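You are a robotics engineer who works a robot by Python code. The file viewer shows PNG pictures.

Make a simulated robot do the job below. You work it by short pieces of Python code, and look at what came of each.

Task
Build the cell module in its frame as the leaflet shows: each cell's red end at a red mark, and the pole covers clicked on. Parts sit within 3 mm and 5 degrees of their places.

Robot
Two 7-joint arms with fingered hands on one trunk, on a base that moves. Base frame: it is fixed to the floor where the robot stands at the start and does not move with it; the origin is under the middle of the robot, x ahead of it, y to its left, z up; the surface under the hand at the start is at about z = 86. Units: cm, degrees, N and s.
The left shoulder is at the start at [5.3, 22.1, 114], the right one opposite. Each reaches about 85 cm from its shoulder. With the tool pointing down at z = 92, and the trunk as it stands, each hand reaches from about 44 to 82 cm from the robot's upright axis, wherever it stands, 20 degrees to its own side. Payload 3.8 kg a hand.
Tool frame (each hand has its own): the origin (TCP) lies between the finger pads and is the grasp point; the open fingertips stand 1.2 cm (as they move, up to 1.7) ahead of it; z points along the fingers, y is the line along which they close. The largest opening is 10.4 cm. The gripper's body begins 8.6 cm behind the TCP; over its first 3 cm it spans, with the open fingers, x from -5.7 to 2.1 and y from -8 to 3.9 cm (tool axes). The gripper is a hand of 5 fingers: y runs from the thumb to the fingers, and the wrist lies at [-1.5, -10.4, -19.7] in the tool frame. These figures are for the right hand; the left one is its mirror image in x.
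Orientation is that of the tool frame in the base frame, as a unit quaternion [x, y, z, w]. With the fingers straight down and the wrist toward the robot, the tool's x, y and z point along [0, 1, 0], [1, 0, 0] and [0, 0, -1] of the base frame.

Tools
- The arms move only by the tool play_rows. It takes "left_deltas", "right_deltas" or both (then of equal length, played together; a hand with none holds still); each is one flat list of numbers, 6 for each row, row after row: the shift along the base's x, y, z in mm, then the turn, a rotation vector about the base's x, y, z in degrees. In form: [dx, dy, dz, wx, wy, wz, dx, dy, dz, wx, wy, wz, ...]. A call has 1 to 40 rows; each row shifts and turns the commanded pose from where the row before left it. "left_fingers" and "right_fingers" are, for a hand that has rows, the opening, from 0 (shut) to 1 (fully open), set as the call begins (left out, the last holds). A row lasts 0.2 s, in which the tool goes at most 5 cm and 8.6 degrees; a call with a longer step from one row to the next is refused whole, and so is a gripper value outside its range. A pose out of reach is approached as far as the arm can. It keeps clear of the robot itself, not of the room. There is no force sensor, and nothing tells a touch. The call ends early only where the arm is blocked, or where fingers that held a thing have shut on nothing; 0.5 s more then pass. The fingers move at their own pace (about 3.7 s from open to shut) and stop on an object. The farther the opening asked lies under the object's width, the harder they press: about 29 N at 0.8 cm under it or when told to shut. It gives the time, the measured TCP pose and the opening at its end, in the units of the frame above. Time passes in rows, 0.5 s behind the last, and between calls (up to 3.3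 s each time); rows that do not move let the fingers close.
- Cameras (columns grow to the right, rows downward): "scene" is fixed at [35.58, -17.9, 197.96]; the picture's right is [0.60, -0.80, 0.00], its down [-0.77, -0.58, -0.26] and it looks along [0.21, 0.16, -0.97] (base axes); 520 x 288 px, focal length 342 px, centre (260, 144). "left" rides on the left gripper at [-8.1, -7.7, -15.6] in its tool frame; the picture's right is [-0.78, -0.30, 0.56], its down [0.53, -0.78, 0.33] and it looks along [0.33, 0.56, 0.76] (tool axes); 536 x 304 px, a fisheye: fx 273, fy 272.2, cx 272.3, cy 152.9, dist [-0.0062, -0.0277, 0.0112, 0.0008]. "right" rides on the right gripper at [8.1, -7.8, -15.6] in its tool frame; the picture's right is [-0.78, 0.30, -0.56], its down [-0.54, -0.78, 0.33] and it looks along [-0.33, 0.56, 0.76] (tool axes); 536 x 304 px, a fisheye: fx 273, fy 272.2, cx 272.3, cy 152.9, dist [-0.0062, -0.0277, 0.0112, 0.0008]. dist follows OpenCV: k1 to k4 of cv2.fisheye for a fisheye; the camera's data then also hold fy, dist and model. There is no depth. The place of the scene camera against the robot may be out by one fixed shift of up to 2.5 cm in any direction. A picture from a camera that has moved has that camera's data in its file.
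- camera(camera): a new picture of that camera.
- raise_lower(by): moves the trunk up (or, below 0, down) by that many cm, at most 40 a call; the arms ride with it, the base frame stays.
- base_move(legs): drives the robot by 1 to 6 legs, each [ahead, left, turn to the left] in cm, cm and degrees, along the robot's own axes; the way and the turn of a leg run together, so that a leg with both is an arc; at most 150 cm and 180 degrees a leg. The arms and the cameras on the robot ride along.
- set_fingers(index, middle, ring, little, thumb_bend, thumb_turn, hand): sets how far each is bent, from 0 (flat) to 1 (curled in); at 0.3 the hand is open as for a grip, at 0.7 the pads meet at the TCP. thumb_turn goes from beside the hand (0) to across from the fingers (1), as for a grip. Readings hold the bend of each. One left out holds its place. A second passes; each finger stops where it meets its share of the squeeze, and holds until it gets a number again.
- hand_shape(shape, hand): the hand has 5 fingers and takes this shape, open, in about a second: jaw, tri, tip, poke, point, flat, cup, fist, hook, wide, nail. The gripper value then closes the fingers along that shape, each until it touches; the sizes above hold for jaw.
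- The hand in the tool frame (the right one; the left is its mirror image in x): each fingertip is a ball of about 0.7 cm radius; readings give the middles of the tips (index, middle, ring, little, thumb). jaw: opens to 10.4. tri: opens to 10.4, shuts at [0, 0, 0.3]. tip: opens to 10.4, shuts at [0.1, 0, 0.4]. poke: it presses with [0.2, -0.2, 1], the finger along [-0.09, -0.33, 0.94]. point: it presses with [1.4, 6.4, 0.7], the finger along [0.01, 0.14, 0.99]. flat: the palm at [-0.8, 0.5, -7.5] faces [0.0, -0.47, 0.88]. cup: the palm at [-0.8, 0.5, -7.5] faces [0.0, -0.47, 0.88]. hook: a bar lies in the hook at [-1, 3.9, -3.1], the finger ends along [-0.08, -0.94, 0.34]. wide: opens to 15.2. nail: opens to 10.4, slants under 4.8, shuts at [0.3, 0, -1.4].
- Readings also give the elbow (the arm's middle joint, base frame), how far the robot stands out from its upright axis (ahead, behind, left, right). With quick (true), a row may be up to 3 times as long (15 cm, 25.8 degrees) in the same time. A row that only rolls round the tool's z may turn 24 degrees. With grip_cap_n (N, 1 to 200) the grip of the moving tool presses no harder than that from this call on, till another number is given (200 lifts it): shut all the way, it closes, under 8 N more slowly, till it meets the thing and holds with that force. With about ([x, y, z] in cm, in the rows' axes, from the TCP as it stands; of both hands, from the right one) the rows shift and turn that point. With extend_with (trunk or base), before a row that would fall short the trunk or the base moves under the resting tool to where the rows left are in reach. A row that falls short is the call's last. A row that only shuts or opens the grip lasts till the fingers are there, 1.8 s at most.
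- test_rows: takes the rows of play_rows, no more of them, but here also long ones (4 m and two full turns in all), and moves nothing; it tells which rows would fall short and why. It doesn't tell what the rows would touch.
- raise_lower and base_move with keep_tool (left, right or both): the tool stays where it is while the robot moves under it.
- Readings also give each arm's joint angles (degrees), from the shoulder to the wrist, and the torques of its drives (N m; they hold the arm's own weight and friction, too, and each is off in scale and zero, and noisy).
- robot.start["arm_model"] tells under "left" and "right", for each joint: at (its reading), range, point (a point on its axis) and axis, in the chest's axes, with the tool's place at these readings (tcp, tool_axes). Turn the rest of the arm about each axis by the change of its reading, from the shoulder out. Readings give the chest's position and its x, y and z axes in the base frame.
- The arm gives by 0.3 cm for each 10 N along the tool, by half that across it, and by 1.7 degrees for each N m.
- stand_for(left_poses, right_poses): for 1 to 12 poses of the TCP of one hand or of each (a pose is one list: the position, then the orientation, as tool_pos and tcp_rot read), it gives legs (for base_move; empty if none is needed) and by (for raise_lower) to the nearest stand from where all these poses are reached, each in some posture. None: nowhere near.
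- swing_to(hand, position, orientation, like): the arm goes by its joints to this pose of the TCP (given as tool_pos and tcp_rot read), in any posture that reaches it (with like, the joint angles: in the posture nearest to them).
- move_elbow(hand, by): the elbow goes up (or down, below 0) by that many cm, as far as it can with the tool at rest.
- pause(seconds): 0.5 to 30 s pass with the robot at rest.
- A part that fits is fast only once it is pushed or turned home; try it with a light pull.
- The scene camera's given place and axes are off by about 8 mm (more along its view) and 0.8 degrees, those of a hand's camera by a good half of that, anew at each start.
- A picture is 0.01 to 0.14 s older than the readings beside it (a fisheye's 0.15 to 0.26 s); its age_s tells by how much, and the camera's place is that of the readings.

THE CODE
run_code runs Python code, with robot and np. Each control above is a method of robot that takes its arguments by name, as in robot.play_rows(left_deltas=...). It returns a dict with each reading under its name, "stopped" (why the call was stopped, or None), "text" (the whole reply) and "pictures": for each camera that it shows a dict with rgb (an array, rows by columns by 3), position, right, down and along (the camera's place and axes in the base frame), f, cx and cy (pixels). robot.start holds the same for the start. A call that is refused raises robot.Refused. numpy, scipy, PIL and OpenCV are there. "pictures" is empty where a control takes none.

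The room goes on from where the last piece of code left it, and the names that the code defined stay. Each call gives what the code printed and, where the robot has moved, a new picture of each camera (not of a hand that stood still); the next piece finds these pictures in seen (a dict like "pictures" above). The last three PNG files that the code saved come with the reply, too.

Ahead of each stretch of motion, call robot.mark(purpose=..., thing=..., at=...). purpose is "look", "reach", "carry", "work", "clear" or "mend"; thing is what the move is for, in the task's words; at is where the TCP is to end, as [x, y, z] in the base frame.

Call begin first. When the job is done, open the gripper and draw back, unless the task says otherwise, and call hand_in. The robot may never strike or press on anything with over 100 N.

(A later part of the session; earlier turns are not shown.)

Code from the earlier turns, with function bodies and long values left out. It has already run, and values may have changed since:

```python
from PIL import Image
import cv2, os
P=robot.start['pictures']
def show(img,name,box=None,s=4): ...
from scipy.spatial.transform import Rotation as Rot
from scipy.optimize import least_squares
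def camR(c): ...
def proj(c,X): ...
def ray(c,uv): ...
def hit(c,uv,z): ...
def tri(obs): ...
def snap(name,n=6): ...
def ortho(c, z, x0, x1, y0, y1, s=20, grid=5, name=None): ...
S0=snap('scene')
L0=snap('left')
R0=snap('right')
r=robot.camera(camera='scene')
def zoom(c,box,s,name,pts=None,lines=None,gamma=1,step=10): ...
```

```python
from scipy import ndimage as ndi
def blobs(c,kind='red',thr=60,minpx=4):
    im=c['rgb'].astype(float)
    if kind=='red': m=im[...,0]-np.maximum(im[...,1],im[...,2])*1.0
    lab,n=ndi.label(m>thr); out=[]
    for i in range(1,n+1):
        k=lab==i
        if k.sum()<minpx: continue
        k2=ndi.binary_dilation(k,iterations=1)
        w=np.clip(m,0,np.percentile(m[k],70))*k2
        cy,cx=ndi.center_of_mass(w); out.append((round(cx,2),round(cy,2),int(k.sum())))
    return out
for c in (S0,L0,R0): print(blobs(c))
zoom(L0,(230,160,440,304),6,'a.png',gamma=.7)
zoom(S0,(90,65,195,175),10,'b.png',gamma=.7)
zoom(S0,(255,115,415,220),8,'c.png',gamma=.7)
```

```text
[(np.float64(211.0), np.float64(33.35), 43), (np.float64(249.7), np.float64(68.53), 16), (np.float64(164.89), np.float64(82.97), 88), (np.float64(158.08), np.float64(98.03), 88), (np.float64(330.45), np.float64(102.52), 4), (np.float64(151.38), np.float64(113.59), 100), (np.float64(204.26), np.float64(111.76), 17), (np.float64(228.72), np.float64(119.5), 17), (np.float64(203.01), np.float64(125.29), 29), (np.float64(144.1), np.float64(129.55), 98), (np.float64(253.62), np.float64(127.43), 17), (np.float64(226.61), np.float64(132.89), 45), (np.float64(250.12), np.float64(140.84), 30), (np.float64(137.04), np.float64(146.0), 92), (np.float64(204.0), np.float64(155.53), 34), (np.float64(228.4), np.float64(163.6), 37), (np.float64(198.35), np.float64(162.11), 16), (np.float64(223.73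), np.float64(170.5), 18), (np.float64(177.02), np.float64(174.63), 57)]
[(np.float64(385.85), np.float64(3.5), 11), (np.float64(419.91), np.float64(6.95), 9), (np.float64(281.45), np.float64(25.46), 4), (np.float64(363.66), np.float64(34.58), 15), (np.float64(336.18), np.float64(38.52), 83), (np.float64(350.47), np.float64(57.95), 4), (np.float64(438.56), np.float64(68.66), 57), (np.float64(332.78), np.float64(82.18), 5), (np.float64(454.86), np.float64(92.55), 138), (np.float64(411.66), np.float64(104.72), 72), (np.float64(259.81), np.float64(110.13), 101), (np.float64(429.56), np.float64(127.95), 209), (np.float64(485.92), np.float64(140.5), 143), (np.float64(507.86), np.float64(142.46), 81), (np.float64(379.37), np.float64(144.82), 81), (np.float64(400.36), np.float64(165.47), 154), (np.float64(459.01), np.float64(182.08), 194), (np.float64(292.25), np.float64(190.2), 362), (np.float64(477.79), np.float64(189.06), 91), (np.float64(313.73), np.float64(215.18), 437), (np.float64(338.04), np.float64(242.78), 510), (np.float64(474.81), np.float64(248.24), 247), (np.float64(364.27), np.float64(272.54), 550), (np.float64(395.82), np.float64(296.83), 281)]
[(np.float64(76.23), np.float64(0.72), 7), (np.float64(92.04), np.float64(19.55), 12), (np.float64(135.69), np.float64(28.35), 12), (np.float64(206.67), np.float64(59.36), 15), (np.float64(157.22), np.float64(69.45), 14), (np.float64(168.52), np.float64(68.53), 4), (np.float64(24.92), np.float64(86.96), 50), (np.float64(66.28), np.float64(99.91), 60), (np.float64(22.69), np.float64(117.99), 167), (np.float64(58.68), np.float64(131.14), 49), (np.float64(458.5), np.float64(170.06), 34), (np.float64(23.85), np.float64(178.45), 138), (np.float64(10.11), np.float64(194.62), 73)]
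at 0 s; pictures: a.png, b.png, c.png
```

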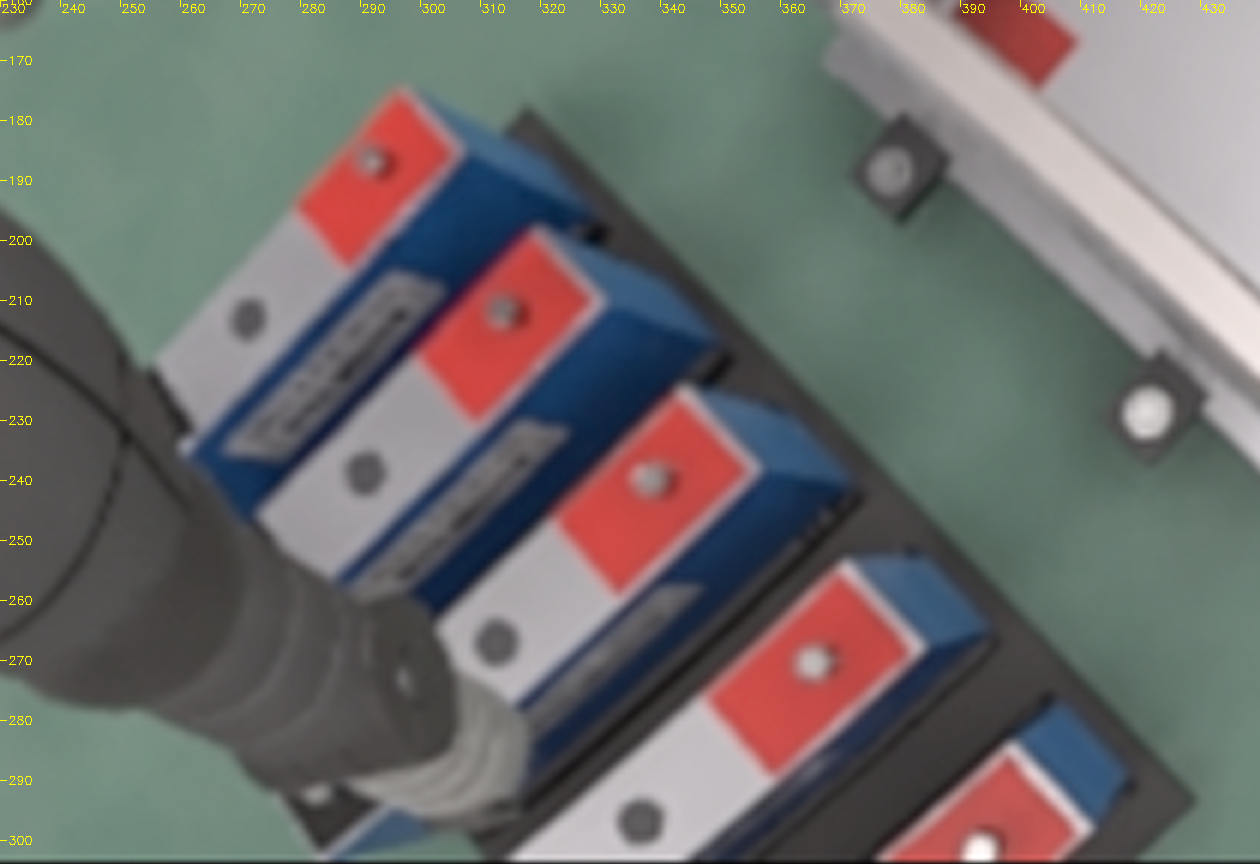

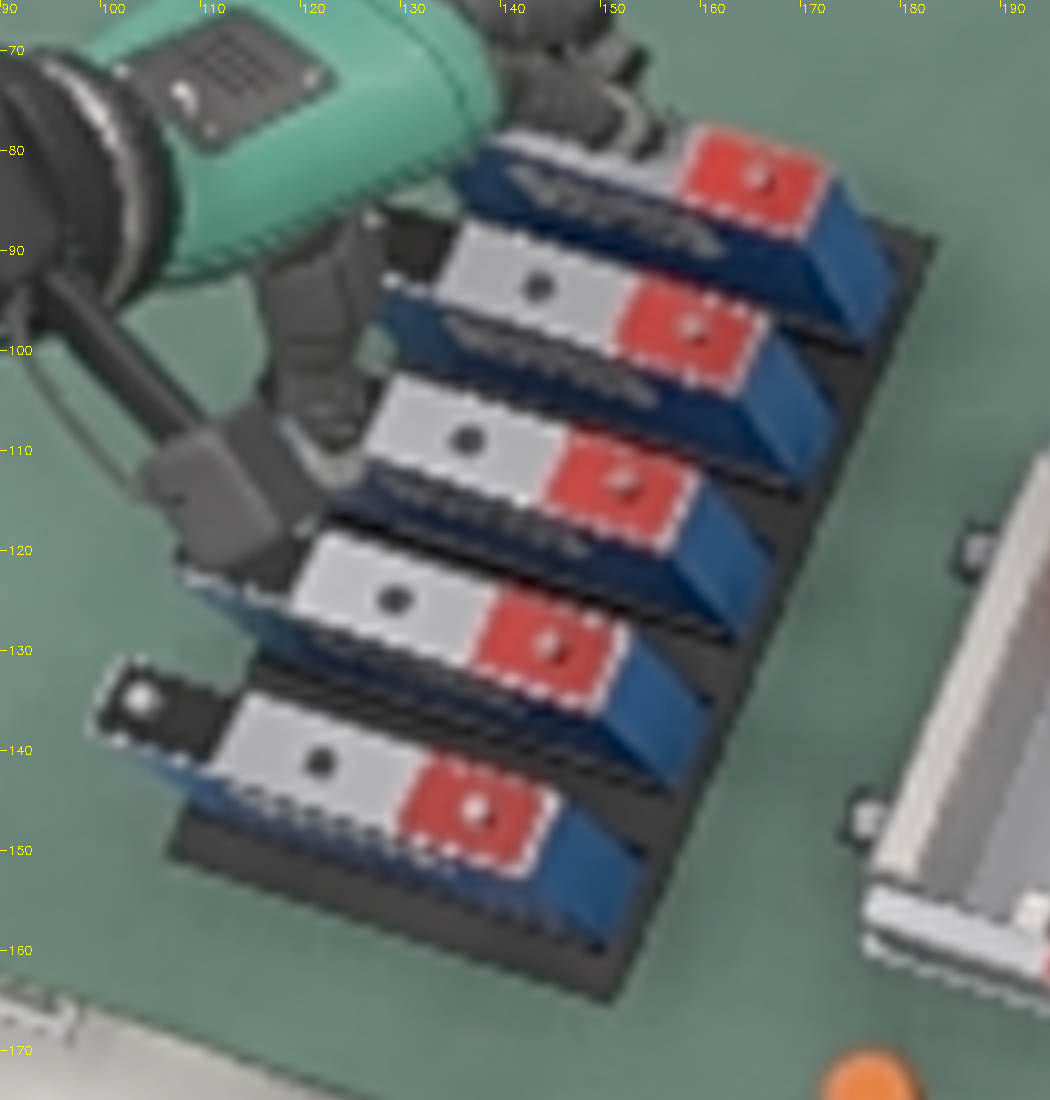

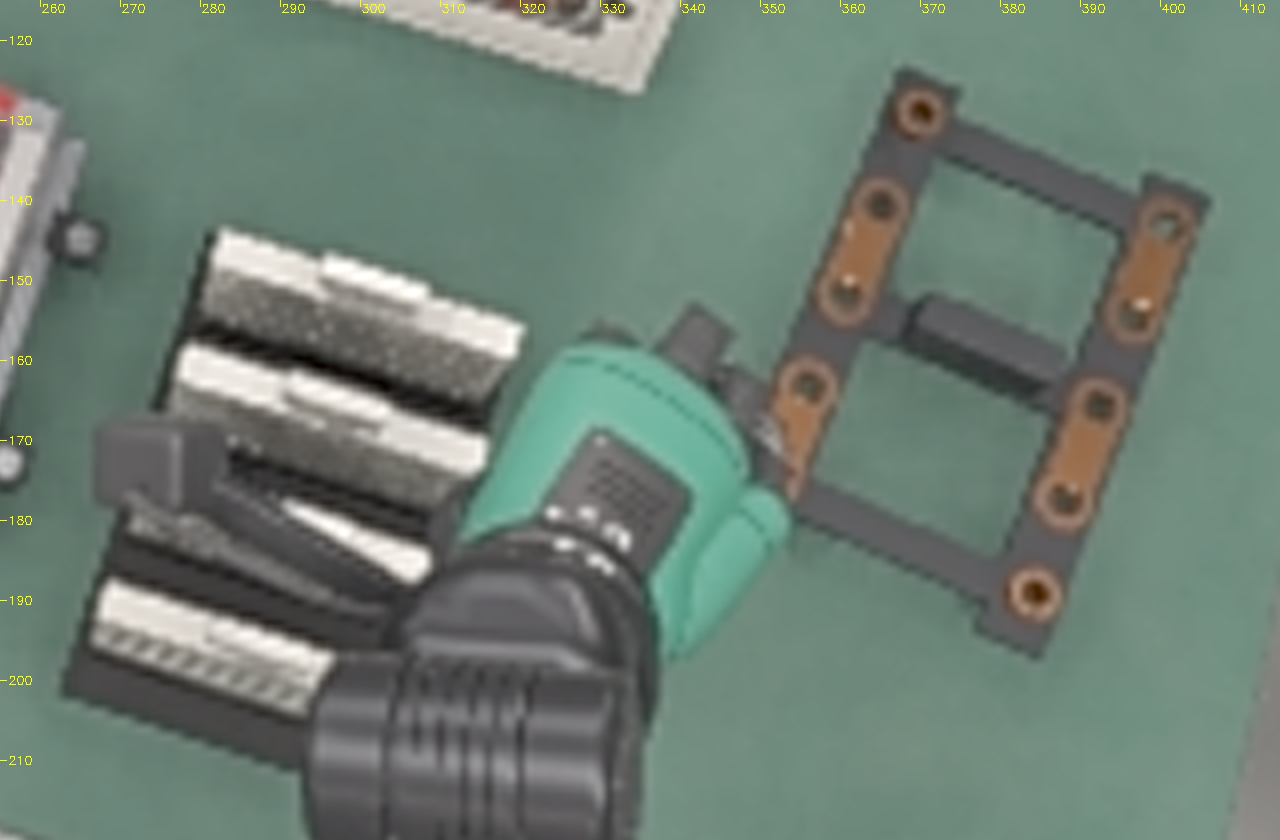

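```python
zoom(R0,(200,85,340,225),8,'a.png',gamma=.7)
def tool(r,h):
    return np.array(r[h+'_tool_pos'],float),Rot.from_quat(r[h+'_tcp_rot']).as_matrix()
st=robot.start
for h,c,n in (('left',L0,'b.png'),('right',R0,'c.png')):
    p,R=tool(st,h)
    tips=p+np.array(st[h+'_fingertips'])@R.T
    zoom(c,(0,0,536,304),2.6,n,pts=list(proj(c,tips))+[proj(c,p)],gamma=.7,step=20)
    print(h,R.T@(c['position']-p),camR(c)@R)
```

```text
left [ -8.25  -7.7  -15.58] [[-0.78 -0.3   0.56]
 [ 0.53 -0.78  0.33]
 [ 0.34  0.56  0.76]]
right [  8.22  -7.81 -15.58] [[-0.78  0.3  -0.56]
 [-0.53 -0.78  0.33]
 [-0.33  0.56  0.76]]
at 0 s; pictures: a.png, b.png, c.png
```

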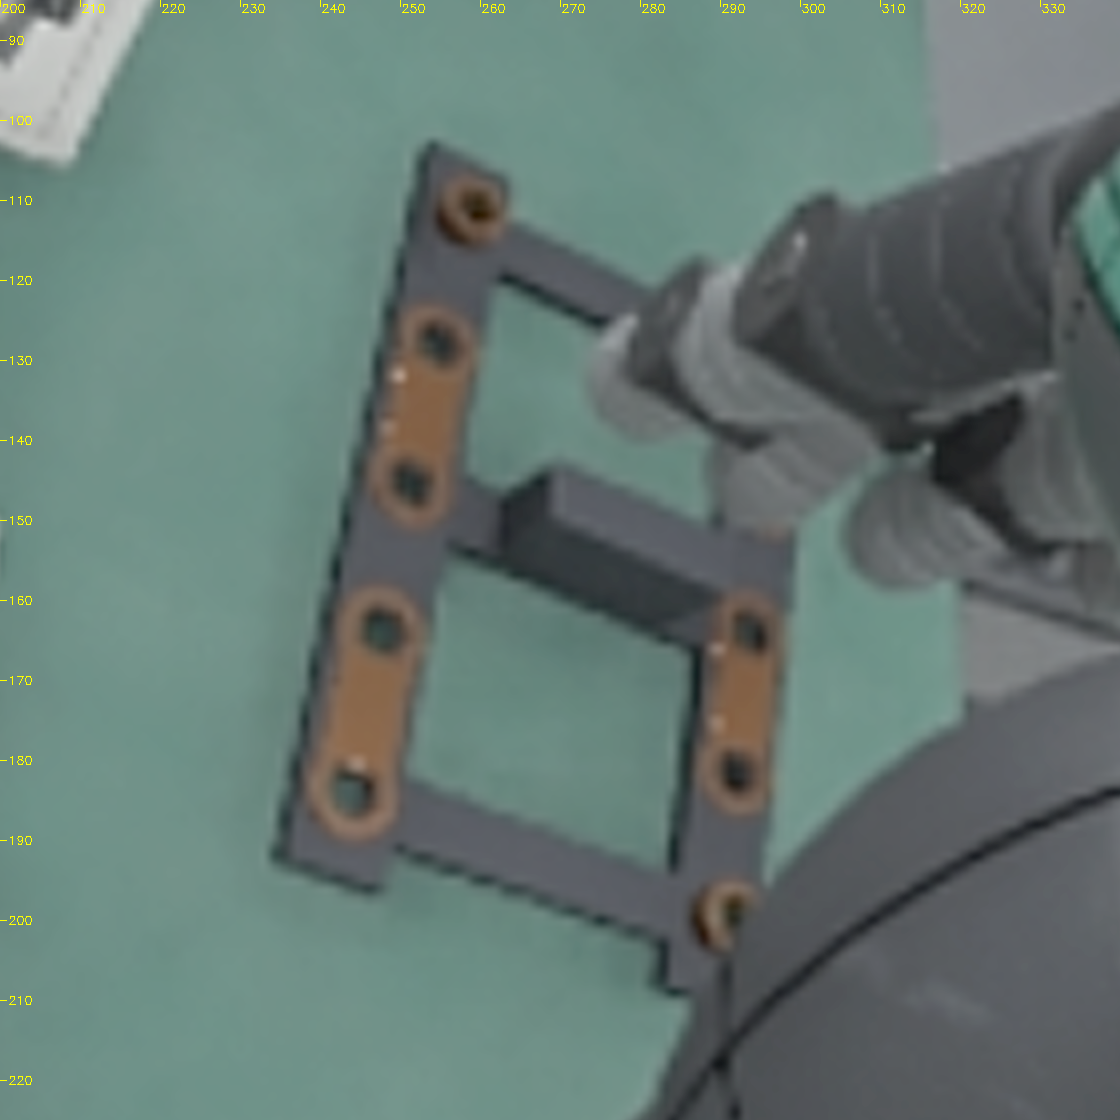

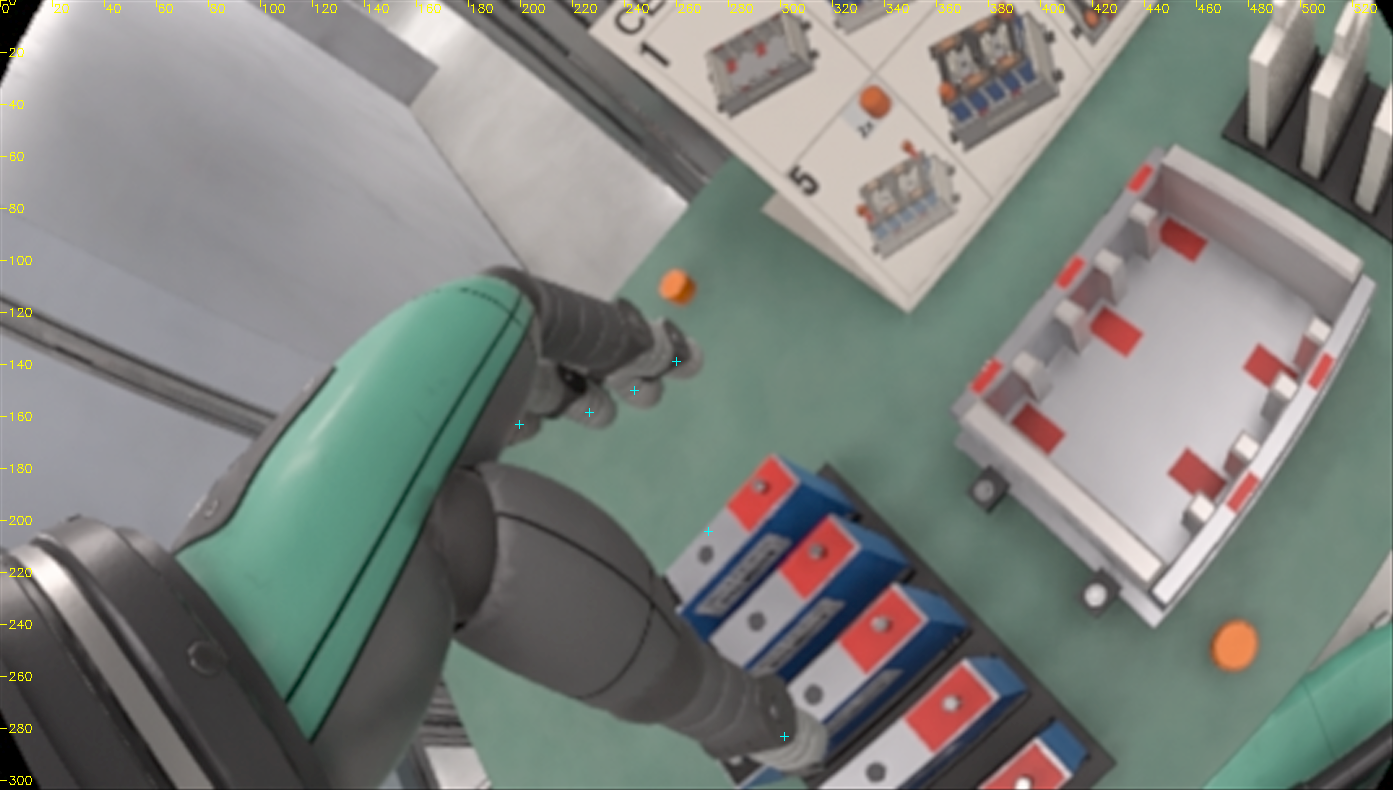

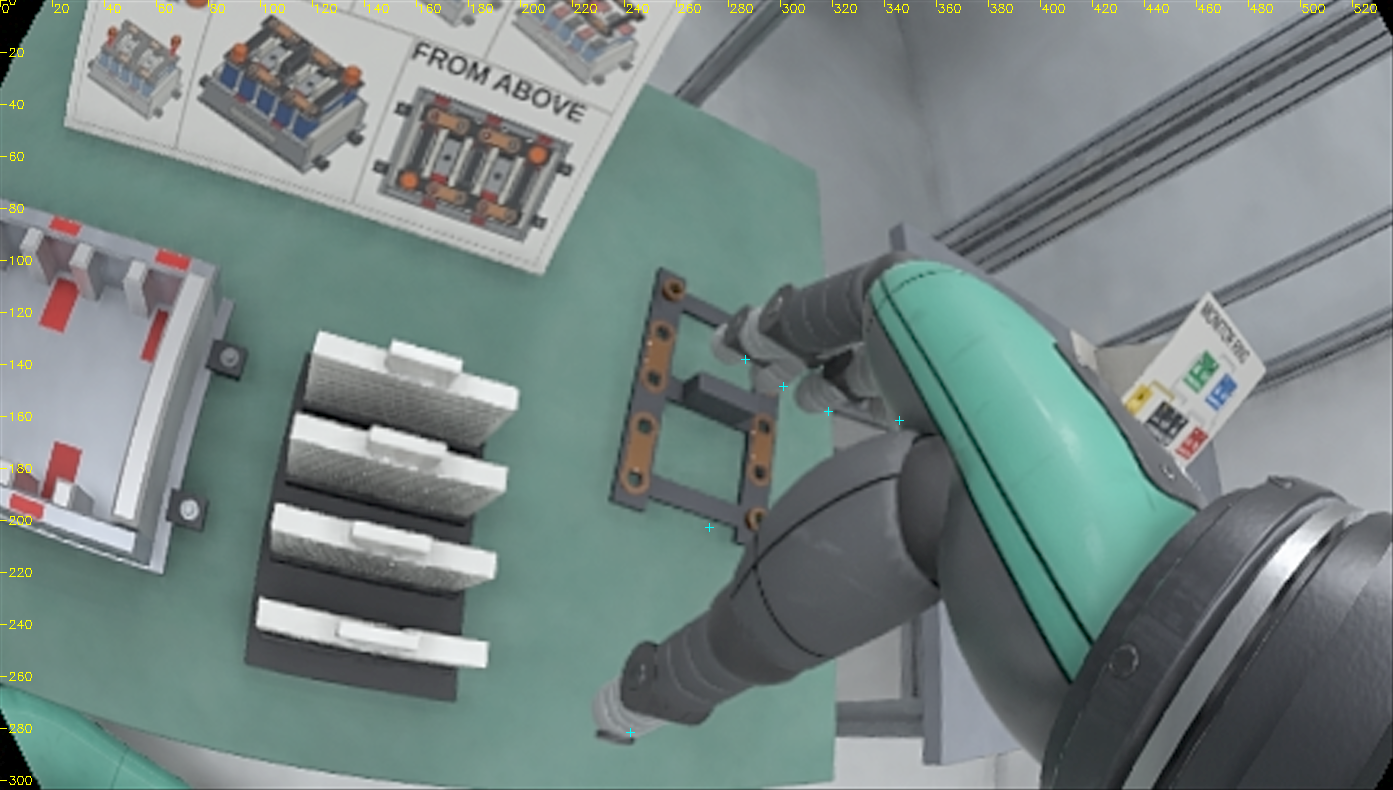

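```python
V={}   # views
def addview(n,c,cam,r=None):
    V[n]=dict(c=c,cam=cam,r=r)
addview('S0',S0,'scene',st);addview('L0',L0,'left',st);addview('R0',R0,'right',st)
CORR={'scene':np.zeros(6),'left':np.zeros(6),'right':np.zeros(6)}
def corrected(c,k):
    R=camR(c); U,_,Vt=np.linalg.svd(R); R=U@Vt
    R2=Rot.from_rotvec(np.radians(k[:3])).as_matrix()@R
    d=dict(c); d['right'],d['down'],d['along']=R2; d['position']=c['position']+k[3:6]@R
    return d
def Z(o,s,p): return (o[0]+p[0]/s,o[1]+p[1]/s)
OBS=[]
def ob(v,o,s,**k):
    for n,p in k.items(): OBS.append((v,n,np.array(Z(o,s,p))))
ob('S0',(0,0),1,m0=(204.26,111.76),m2=(228.72,119.5),m4=(253.62,127.43),m1=(198.35,162.11),m3=(223.73,170.5),f2=(226.61,132.89),lbl=(219.8,91.7),lbr=(335,126.6),capA=(177.0,174.5),lo=(249.7,68.53),lo2=(330.45,102.52))
ob('L0',(0,0),1,m0=(379.37,144.82),m2=(411.66,104.72),m4=(438.56,68.66),m1=(477.79,189.06),m3=(507.86,142.46),f2=(429.56,127.95),lbl=(349.5,120.3),capA=(475.3,248.1),lo=(336.18,38.52))
ob('R0',(0,0),1,m2=(24.92,86.96),m4=(66.28,99.91),m3=(10.11,194.62),f2=(22.69,117.99),lbl=(25,48),lbr=(208.7,105.6),lo2=(206.67,59.36))
ob('L0',(350,40),6,sfl=(168,890),snl=(427,1133),rib3n=(942,517),rib3f=(537,248),rib2f=(457,362),rib1f=(365,478))
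ob('R0',(0,60),6,sfr=(528,463),snr=(435,815),rib3n=(145,780),rib3f=(312,267),rib2f=(188,228),rib1f=(73,192),t3=(982,462),t2=(940,655))
ob('S0',(160,95),10,sfl=(278,250),snl=(168,519),sfr=(1050,498),snr=(956,777))
ob('L0',(230,160),6,v4=(247,319),v3=(365,473),v2=(496,642),v1=(640,821),p4=(372,160),p3=(503,311),p2=(651,479),p1=(813,663),p0=(980,850),rk0=(1195,800),rk1=(527,108))
ob('S0',(90,65),10,v3=(539,286),v2=(467,440),v1=(394,599),p4=(760,175),p3=(693,325),p2=(623,481),p1=(549,643),p0=(475,808),rk0=(612,1003),rk1=(937,238))
ob('R0',(200,85),8,hl4=(476,206),hl3=(438,342),hl2=(410,483),hl1=(381,630),hr2=(749,631),hr1=(737,771),hr0=(735,912))
ob('S0',(255,115),8,hl4=(922,110),hl3=(880,203),hl2=(847,292),hl1=(808,385),hr2=(1099,405),hr1=(1066,498),hr0=(1036,592),t3=(376,275),t2=(340,392))
def ba0():
    names=sorted({n for v,n,p in OBS if sum(1 for a,b,_ in OBS if b==n)>1})
    X0=np.array([tri([(V[v]['c'],p) for v,m,p in OBS if m==n])[0] for n in names])
    def res(x):
        K=dict(zip(['scene','left','right'],x[:18].reshape(3,6))); X=dict(zip(names,x[18:].reshape(-1,3)))
        C={v:corrected(V[v]['c'],K[V[v]['cam']]) for v in V}
        r=[(proj(C[v],X[n])-p)/.35 for v,n,p in OBS if n in X]
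        r+=[K['scene']/[.6,.6,.6,1.5,1.5,1.5],K['left']/[.35,.35,.35,.3,.3,.4],K['right']/[.35,.35,.35,.3,.3,.4]]
        for g in (['m0','m1','m2','m3','m4'],['sfl','snl','sfr','snr'],['v1','v2','v3'],['p0','p1','p2','p3','p4'],['hl3','hl2','hl1','hr2','hr1'],['lbl','lbr']):
            z=np.array([X[n][2] for n in g]); r.append((z-z.mean())/.02)
        return np.concatenate(r)
    s=least_squares(res,np.r_[np.zeros(18),X0.ravel()],loss='soft_l1')
    print(s.cost,len(s.fun)); print(s.x[:18].reshape(3,6))
    return dict(zip(['scene','left','right'],s.x[:18].reshape(3,6))),dict(zip(names,s.x[18:].reshape(-1,3)))
K,X=ba0()
for n in X: print(n,X[n])
d=X['m0']-X['m4'];print(np.linalg.norm(d),np.degrees(np.arctan2(d[1],d[0]))-90)
d=X['p4']-X['p0'];print(np.linalg.norm(d),np.degrees(np.arctan2(d[1],d[0])))
```

```text
7.70950440025582 204
[[-0.45 -0.2  -0.1   1.93 -0.63  1.15]
 [ 0.06  0.34  0.26 -0.06  0.01  0.38]
 [ 0.35 -0.07  0.04  0.09  0.14 -0.34]]
capA [37.56 14.23 88.28]
f2 [58.48 10.5  86.92]
hl1 [ 76.02 -30.02  86.62]
hl2 [ 80.24 -29.17  86.62]
hl3 [ 84.47 -28.25  86.62]
hl4 [ 88.68 -27.41  87.26]
hr0 [ 74.14 -41.84  87.32]
hr1 [ 78.34 -41.01  86.62]
hr2 [ 82.48 -40.05  86.62]
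lbl [69.01 21.98 86.69]
lbr [ 82.38 -17.42  86.68]
lo [77.8  15.12 97.7 ]
lo2 [ 85.31 -11.79  94.18]
m0 [58.87 19.65 91.69]
m1 [44.62 10.4  91.69]
m2 [61.58 11.53 91.69]
m3 [47.35  2.29 91.69]
m4 [64.27  3.46 91.69]
p0 [37.13 26.91 96.83]
p1 [42.41 28.66 96.83]
p2 [47.72 30.4  96.83]
p3 [52.96 32.14 96.83]
p4 [58.19 33.85 96.83]
rib1f [59.59 13.12 91.43]
rib2f [60.89  9.05 91.51]
rib3f [62.21  5.   91.66]
rib3n [49.33  0.65 91.62]
rk0 [34.87 23.36 87.02]
rk1 [62.12 32.55 86.83]
sfl [54.04 23.51 88.08]
sfr [62.65 -2.5  88.08]
snl [44.67 20.36 88.08]
snr [53.35 -5.63 88.08]
t2 [ 61.83 -15.09  96.25]
t3 [ 66.3  -13.6   96.49]
v1 [40.67 33.79 96.18]
v2 [45.92 35.55 96.18]
v3 [51.16 37.27 96.18]
17.064048373295062 18.42768186051063
22.17572448510694 18.26376056334872
at 0 s; pictures: none, as the robot has not moved
```

```python
CORR.update(K)
TH=18.4
def Rz(d): return Rot.from_euler('z',d,degrees=True).as_matrix()
def cc(v):
    return corrected(V[v]['c'],CORR[V[v]['cam']])
def orth(c,ctr,th,z,da,db,s=40,name=None,gamma=1,grid=1):
    H=int(2*da*s);W=int(2*db*s)
    a=da-(np.arange(H))/s; b=db-(np.arange(W))/s
    Q=np.stack(np.broadcast_arrays(a[:,None],b[None,:],0.),-1)@Rz(th).T+np.array([ctr[0],ctr[1],z])
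    uv=proj(c,Q).astype(np.float32)
    im=cv2.remap(c['rgb'],uv[...,0],uv[...,1],cv2.INTER_CUBIC)
    if gamma!=1: im=(255*(im/255.)**gamma).astype(np.uint8)
    if grid:
      for x in range(-int(da),int(da)+1,grid):
        cv2.putText(im,str(x),(0,int((da-x)*s)+4),0,.4,(255,255,0),1)
        for y in range(-int(db),int(db)+1,grid): cv2.circle(im,(int((db-y)*s),int((da-x)*s)),1,(0,255,255),-1)
      for y in range(-int(db),int(db)+1,grid): cv2.putText(im,str(y),(int((db-y)*s)-4,10),0,.4,(255,255,0),1)
    if name: Image.fromarray(im).save(name)
    return im
FC=(X['m2']+(X['m1']+X['m3'])/2)/2; print(FC)
orth(cc('L0'),FC,TH,91.65,11,14,45,'a.png')
im1=orth(cc('L0'),X['v2'],TH,96.18,14,9,40);im2=orth(cc('S0'),X['v2'],TH,96.18,14,9,40)
Image.fromarray(np.hstack([im1,im2])).save('b.png')
SC=X['t2']-Rz(TH)@[2.3,0,0]
im1=orth(cc('R0'),SC,TH,94.5,12,9,40);im2=orth(cc('S0'),SC,TH,94.5,12,9,40)
Image.fromarray(np.hstack([im1,im2])).save('c.png')
```

```text
[53.78  8.94 91.69]
at 0 s; pictures: a.png, b.png, c.png
```

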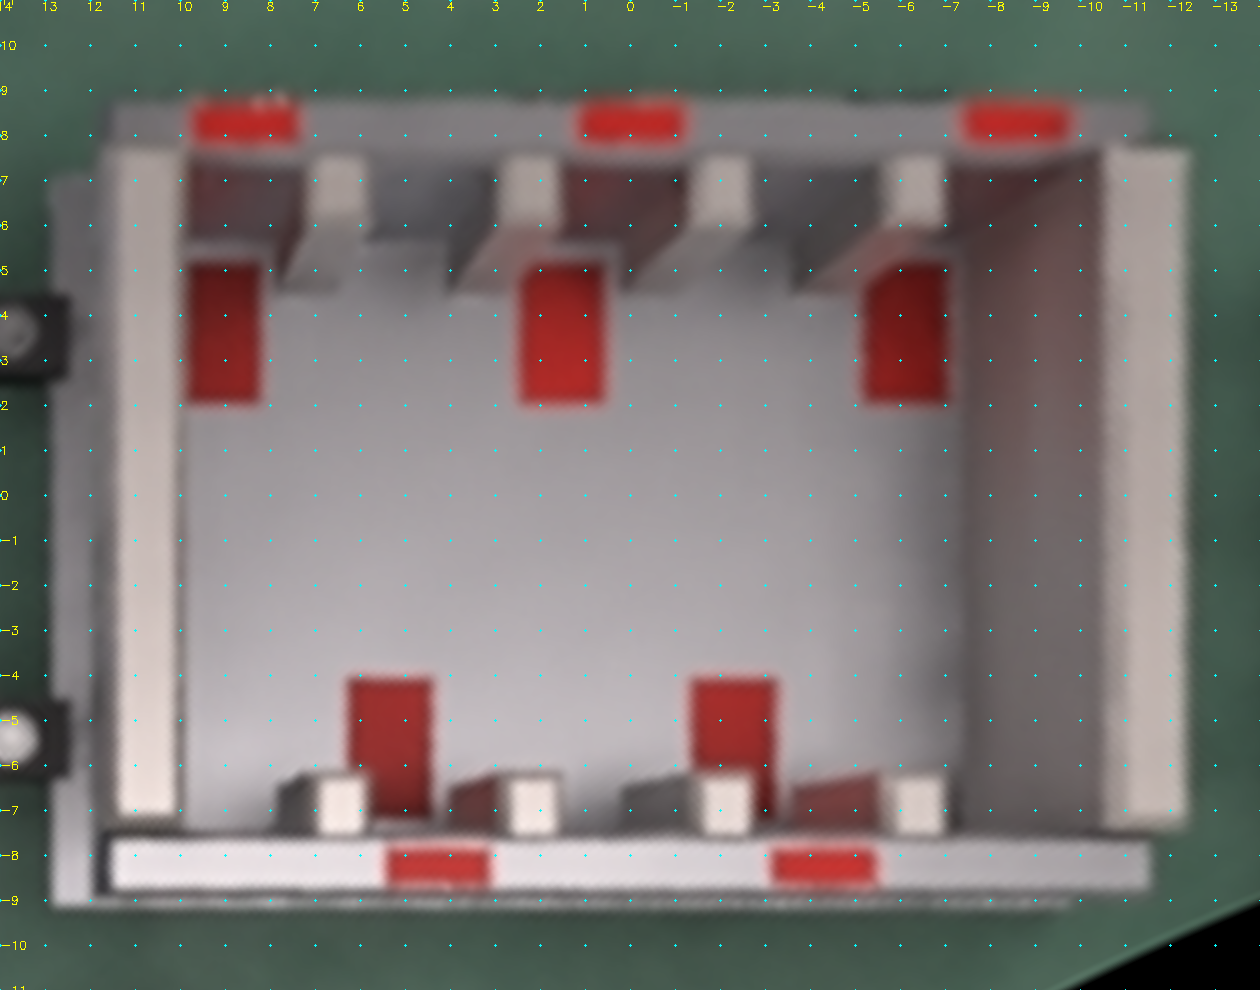

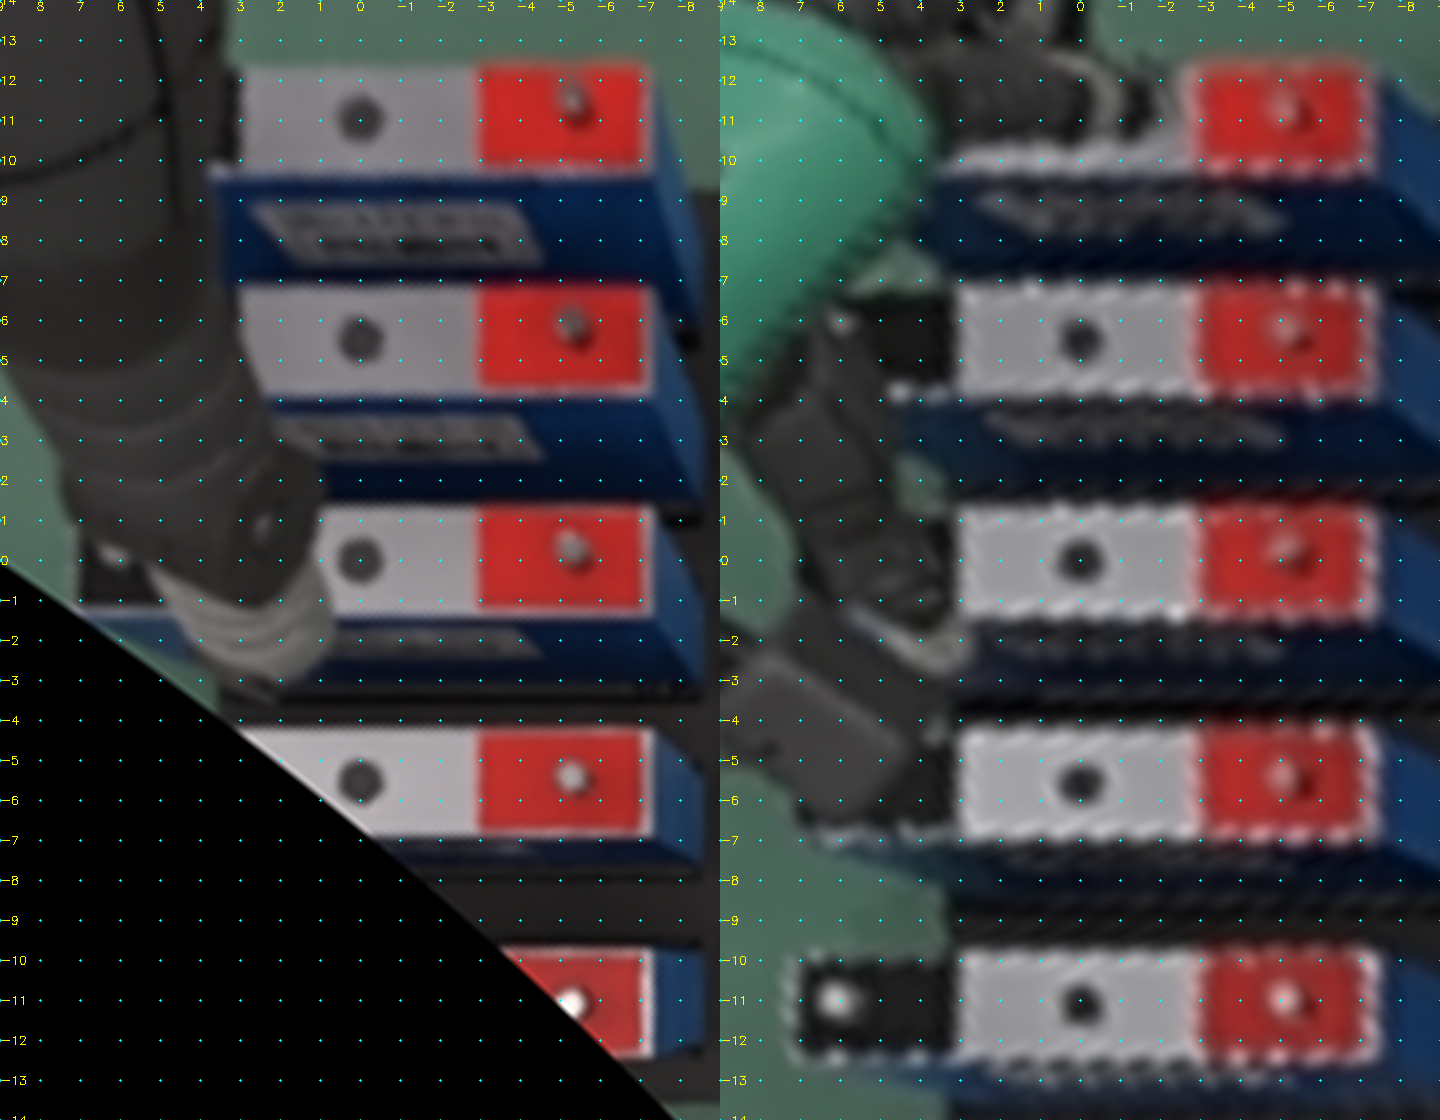

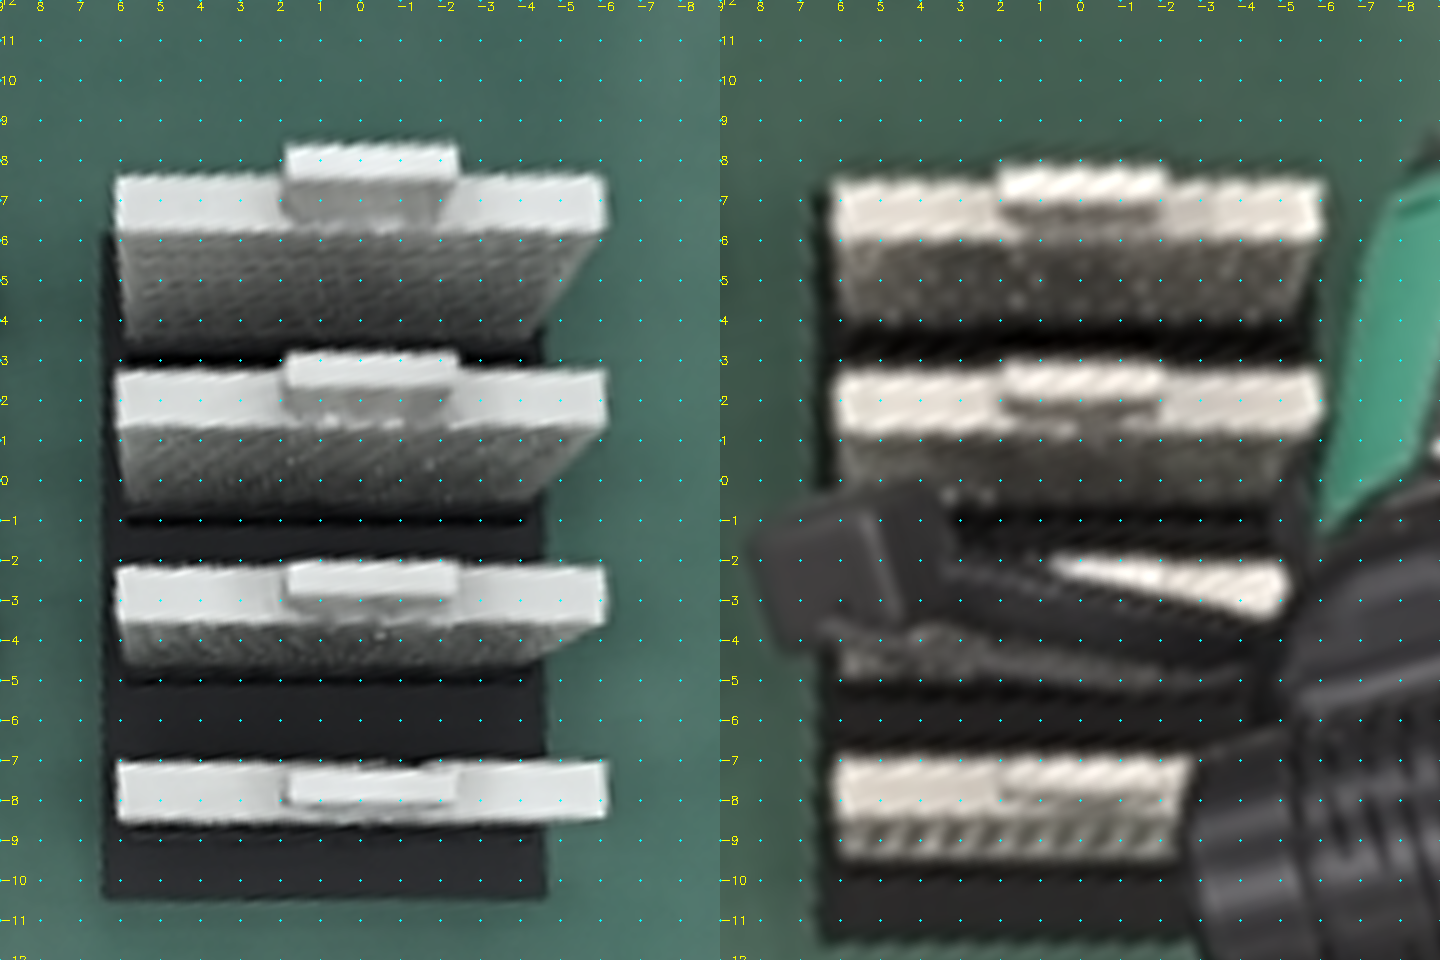

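```python
RD=np.array([[0,1,0],[1,0,0],[0,0,-1.]]).T
def Rt(psi,ty=0,tx=0): return Rz(psi)@RD@Rot.from_euler('y',ty,degrees=True).as_matrix()@Rot.from_euler('x',tx,degrees=True).as_matrix()
def pose(p,R): return [float(x) for x in p]+[float(x) for x in Rot.from_matrix(R).as_quat()]
A=Rz(TH)[:,0];B=Rz(TH)[:,1];UP=np.array([0,0,1.])
cell=[X['v2']+A*5.54*(k-2) for k in range(5)]
slot=[np.r_[FC[:2],96.1]+B*4.27*(2-j) for j in range(5)]
def delta(p0,R0,p1,R1): return list((np.array(p1)-p0)*10)+list(np.degrees(Rot.from_matrix(R1@R0.T).as_rotvec()))
def testway(h,way,r=None):
    p,R=tool(r or cur,h); rows=[]
    for p1,R1 in way:
        rows+=delta(p,R,p1,R1); p,R=np.array(p1),R1
    try: return robot.test_rows(**{h+'_deltas':[float(x) for x in rows]})
    except robot.Refused as e: return {'text':'REFUSED '+str(e)}
cur=st
for k,j in ((4,0),(3,2),(2,4),(1,1),(0,3)):
    psi=TH+(90 if j%2==0 else -90)
    r=testway('left',[(cell[k]+UP*4,Rt(TH)),(cell[k]-UP*.7,Rt(TH)),(cell[k]+UP*11,Rt(TH)),(slot[j]+UP*11,Rt(psi)),(slot[j]-UP*.7,Rt(psi))])
    print(k,j,r['text'])
print(r.keys())
```

```text
4 0 every row is in reach
left fingertips at the last pose, as now bent (base frame): [[49.8, 22.7, 95.1], [48.1, 22.2, 95.0], [46.5, 21.8, 95.4], [45.2, 21.0, 97.3], [52.9, 11.4, 95.2]]
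3 2 every row is in reach
left fingertips at the last pose, as now bent (base frame): [[52.5, 14.6, 95.1], [50.8, 14.1, 95.0], [49.2, 13.7, 95.4], [47.9, 12.9, 97.3], [55.6, 3.3, 95.2]]
2 4 left hand would fall short: row 4, 5 (row 4: joint 3, 6 at its end (1 is at the shoulder); short by 1.7 cm and 4.0 degrees; another posture of the arm reaches the last pose; with extend_with the robot looks for a place from which the rows are in reach)
left fingertips at the last pose, as now bent (base frame): [[55.2, 6.5, 95.1], [53.5, 6.0, 95.0], [51.9, 5.6, 95.4], [50.6, 4.8, 97.3], [58.3, -4.8, 95.2]]
1 1 every row is in reach
left fingertips at the last pose, as now bent (base frame): [[53.7, 7.3, 95.1], [55.3, 7.7, 95.0], [57.0, 8.1, 95.4], [58.3, 8.9, 97.3], [50.5, 18.5, 95.2]]
0 3 left hand would fall short: row 1, 2, 3 (row 1: joint 4 at its end (1 is at the shoulder); short by 4.1 cm and 3.0 degrees; another posture of the arm reaches the last pose; with extend_with the robot looks for a place from which the rows are in reach)
left fingertips at the last pose, as now bent (base frame): [[56.4, -0.9, 95.1], [58.0, -0.4, 95.0], [59.7, 0.0, 95.4], [61.0, 0.8, 97.3], [53.2, 10.4, 95.2]]
dict_keys(['stopped', 'text', 'left hand would fall short', 'left fingertips at the last pose, as now bent (base frame)', 'pictures'])
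at 0 s; pictures: scene
```

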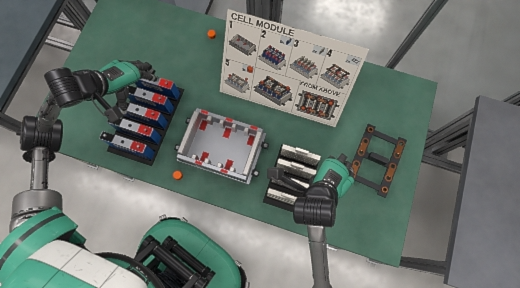

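```python
AM=robot.start['arm_model']
def fk(h,q,chest):
    m=AM[h]; R=np.eye(3); t=np.zeros(3); pts=[]
    for i in range(7):
        p=np.array(m['point'][i]); pts.append(R@p+t)
        Ri=Rot.from_rotvec(np.radians(q[i]-m['at'][i])*np.array(m['axis'][i])).as_matrix()
        t=t+R@(p-Ri@p); R=R@Ri
    cp,cR=chest
    return cp+cR@(R@np.array(m['tcp'])+t), cR@R@np.array(m['tool_axes']).T, np.array([cp+cR@x for x in pts])
def chest(r): return np.array(r['chest position']),np.array(r['chest axes']).T
print(fk('left',st['left_joint angles'],chest(st)))
def ik(h,p,R,q0,ch,w=0.02):
    rg=np.array(AM[h]['range']); mid=rg.mean(1); half=(rg[:,1]-rg[:,0])/2
    def f(q):
        a,b,_=fk(h,q,ch)
        return np.r_[a-p,np.degrees(Rot.from_matrix(b@R.T).as_rotvec())*.5,.05*((q-mid)/half)**3,(q-q0)*.001]
    s=least_squares(f,np.clip(q0,rg[:,0]+.01,rg[:,1]-.01),bounds=(rg[:,0],rg[:,1]),max_nfev=25)
    return s.x,np.linalg.norm(s.fun[:6])
lp=[pose(cell[0]-UP*.7,Rt(TH)),pose(cell[0]+UP*11,Rt(TH)),pose(cell[4]-UP*.7,Rt(TH)),pose(cell[4]+UP*11,Rt(TH))]
for j in (0,4,1,3):
    psi=TH+(90 if j%2==0 else -90)
    lp+=[pose(slot[j]+UP*11,Rt(psi)),pose(slot[j],Rt(psi))]
print(robot.stand_for(left_poses=lp)['text'])
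spc=[X['t2']+A*4.88*(k-2) for k in range(4)]
gap=[(slot[j]+slot[j+1])/2 for j in range(4)]
CAR=(X['hl2']+X['hr2'])/2+UP*1.5
capB=hit(cc('S0'),(211,33.2),88.3);print(capB,tri([(cc('S0'),np.array((211,33.35))),(cc('L0'),np.array((259.81,110.13)))]))
rp=[pose(spc[0],Rt(TH)),pose(spc[3]+UP*10,Rt(TH)),pose(gap[0]+UP*12,Rt(TH+90)),pose(gap[0],Rt(TH+90)),pose(gap[3]+UP*12,Rt(TH+90)),pose(gap[3],Rt(TH+90))]
print(robot.stand_for(right_poses=rp)['text'])
print(robot.stand_for(right_poses=rp+[pose(CAR,Rt(12))])['text'])
print(robot.stand_for(left_poses=lp,right_poses=rp)['text'])
print(robot.stand_for(left_poses=[pose(capB,Rt(20))],right_poses=[pose(CAR,Rt(12))])['text'])
```

```text
(array([ 47.86,  27.59, 115.81]), array([[ 0.,  1.,  0.],
       [ 1., -0., -0.],
       [-0.,  0., -1.]]), array([[  5.35,  15.22, 114.02],
       [  5.35,  22.12, 114.02],
       [ 10.44,  28.96, 111.99],
       [ 24.12,  44.23, 109.48],
       [ 29.93,  40.66, 117.98],
       [ 37.41,  29.1 , 135.53],
       [ 40.72,  29.1 , 131.14]]))
legs: [[7.5, -15.0, 0.0]]
by: 0.0
[84.49 38.18 88.3 ] (array([84.64, 38.31, 87.76]), [array([0.2, 0.2]), array([-0.4,  0.1])])
legs: [[7.5, 7.5, 0.0]]
by: 0.0
legs: [[7.5, 0.0, 0.0], [0.0, 0.0, 15.0]]
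by: -10.0
legs: [[22.5, -15.0, 0.0], [0.0, 0.0, 15.0]]
by: 20.0
legs: [[22.5, 0.0, 0.0]]
by: 0.0
at 0 s; pictures: scene
```

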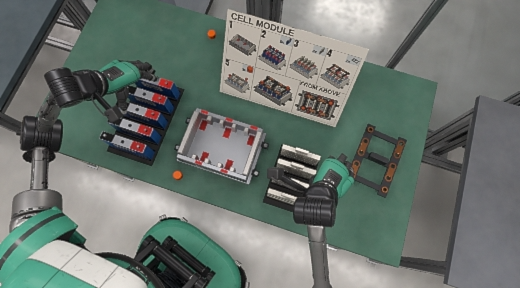

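```python
zoom(S0,(0,0,520,288),2.8,'a.png',gamma=.6,step=20)
# fast kinematics with analytic Jacobian
def rod(a,t):
    K=np.array([[0,-a[2],a[1]],[a[2],0,-a[0]],[-a[1],a[0],0]]); return np.eye(3)+np.sin(t)*K+(1-np.cos(t))*K@K
AMn={h:{k:np.array(v,float) for k,v in AM[h].items()} for h in AM}
def fkj(h,q,ch):
    m=AMn[h]; t,R=ch; P=[];W=[]
    for i in range(7):
        p=m['point'][i]; P.append(R@p+t); W.append(R@m['axis'][i])
        Ri=rod(m['axis'][i],np.radians(q[i]-m['at'][i])); t=t+R@(p-Ri@p); R=R@Ri
    e=R@m['tcp']+t; P=np.array(P);W=np.array(W)
    J=np.vstack([np.cross(W,e-P).T*np.pi/180,W.T*.5])
    return e,R@m['tool_axes'].T,P,J
def track(h,q,ch,way,n=8):
    rg=AMn[h]['range']; q=np.array(q,float); out=[]
    p0,R0_,_,_=fkj(h,q,ch)
    for p1,R1 in way:
        rv=Rot.from_matrix(R1@R0_.T).as_rotvec(); worst=0;mm=99
        for s in np.linspace(0,1,n+1)[1:]:
            p=p0+(p1-p0)*s; R=Rot.from_rotvec(rv*s).as_matrix()@R0_
            for it in range(8):
                e,Rr,P,J=fkj(h,q,ch)
                er=np.r_[p-e,np.degrees(Rot.from_matrix(R@Rr.T).as_rotvec())*.5]
                Ji=J.T@np.linalg.inv(J@J.T+1e-4*np.eye(6))
                g=np.exp(-(q-rg[:,0])/12)-np.exp(-(rg[:,1]-q)/12)
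                dq=Ji@er+(np.eye(7)-Ji@J)@np.clip(g*8,-6,6)*(it<6)
                q=q+np.clip(dq,-12,12)
            worst=max(worst,np.linalg.norm(er)); mm=min(mm,np.min(np.minimum(q-rg[:,0],rg[:,1]-q)))
        out.append((worst,mm,q.copy(),P[3]))
        p0,R0_=p1,R1
    return out
ch0=chest(st)
def chest_at(x,y,hd,dz=0): return Rz(hd)@ch0[0]+[x,y,dz],Rz(hd)@ch0[1]
def cellway(pairs):
    w=[]
    for k,j in pairs:
        psi=TH+(90 if j%2==0 else -90)
        w+=[(cell[k]+UP*3,Rt(TH)),(cell[k]-UP*0,Rt(TH)),(cell[k]+UP*11,Rt(TH)),(slot[j]+UP*11,Rt(psi)),(slot[j],Rt(psi))]
    return w
import time;t=time.time()
for o in track('left',st['left_joint angles'],ch0,cellway([(4,0),(1,1),(3,2),(0,3),(2,4)]),5): print(round(o[0],1),round(o[1]),o[2].round(0),o[3].round(0))
print(time.time()-t)
```

```text
0.0 9 [ 62.  68. -37. 102.  55. -83.  42.] [ 17.  48. 108.]
0.0 33 [ 60.  69. -41. 103.  54. -78.  44.] [ 16.  49. 108.]
0.0 23 [ 77.  65. -41.  98.  59. -92.  39.] [ 19.  48. 111.]
0.0 -37 [  91.   19.  -57.   79.   55. -152.  147.] [ 34.  29. 112.]
0.0 -34 [  96.   27.  -84.   84.   76. -130.  161.] [ 33.  33. 113.]
0.0 -7 [ 126.   98. -105.  139.   64.  -82.   60.] [  4.  51. 113.]
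0.0 4 [ 116.   99. -103.  140.   60.  -77.   62.] [  4.  51. 113.]
0.0 4 [123.  93. -87. 134.  76. -91.  57.] [  7.  51. 115.]
0.0 13 [110.  51. -85.  93. 116. -71. -29.] [ 25.  43. 118.]
0.0 46 [ 99.  54. -88.  98. 110. -60. -32.] [ 25.  44. 114.]
0.0 27 [109.  83. -93. 116.  65. -73.  54.] [ 12.  51. 115.]
0.0 28 [105.  83. -93. 116.  62. -70.  56.] [ 12.  51. 115.]
0.0 28 [113.  79. -84. 111.  72. -84.  49.] [ 13.  50. 116.]
0.0 -9 [ 123.    5. -109.   59.  104. -124.  153.] [ 32.  22. 126.]
0.0 -3 [ 124.    1. -129.   65.  117. -105.  156.] [ 33.  20. 125.]
0.0 -6 [ 146.  109. -121.  150.   63.  -91.   59.] [  2.  51. 108.]
0.0 -7 [ 124.  108. -109.  151.   59.  -82.   62.] [ -0.  51. 110.]
0.0 -7 [128.  99. -86. 144.  81. -96.  60.] [  4.  51. 113.]
0.0 5 [110.  37. -85.  84. 113. -68. -24.] [ 30.  37. 119.]
0.0 49 [100.  39. -89.  89. 106. -58. -26.] [ 30.  38. 115.]
0.0 16 [113.  90. -95. 128.  65. -77.  58.] [  8.  51. 114.]
0.0 15 [108.  91. -95. 129.  61. -73.  60.] [  8.  51. 114.]
0.0 16 [116.  86. -84. 123.  74. -87.  53.] [ 10.  51. 116.]
4.5 -11 [ 119.  -19. -110.   18.  101. -126.  138.] [ 29.   5. 119.]
0.6 -11 [ 107.  -19. -115.   26.   98. -118.  146.] [ 32.  10. 117.]
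0.20307350158691406
at 0 s; pictures: a.png
```

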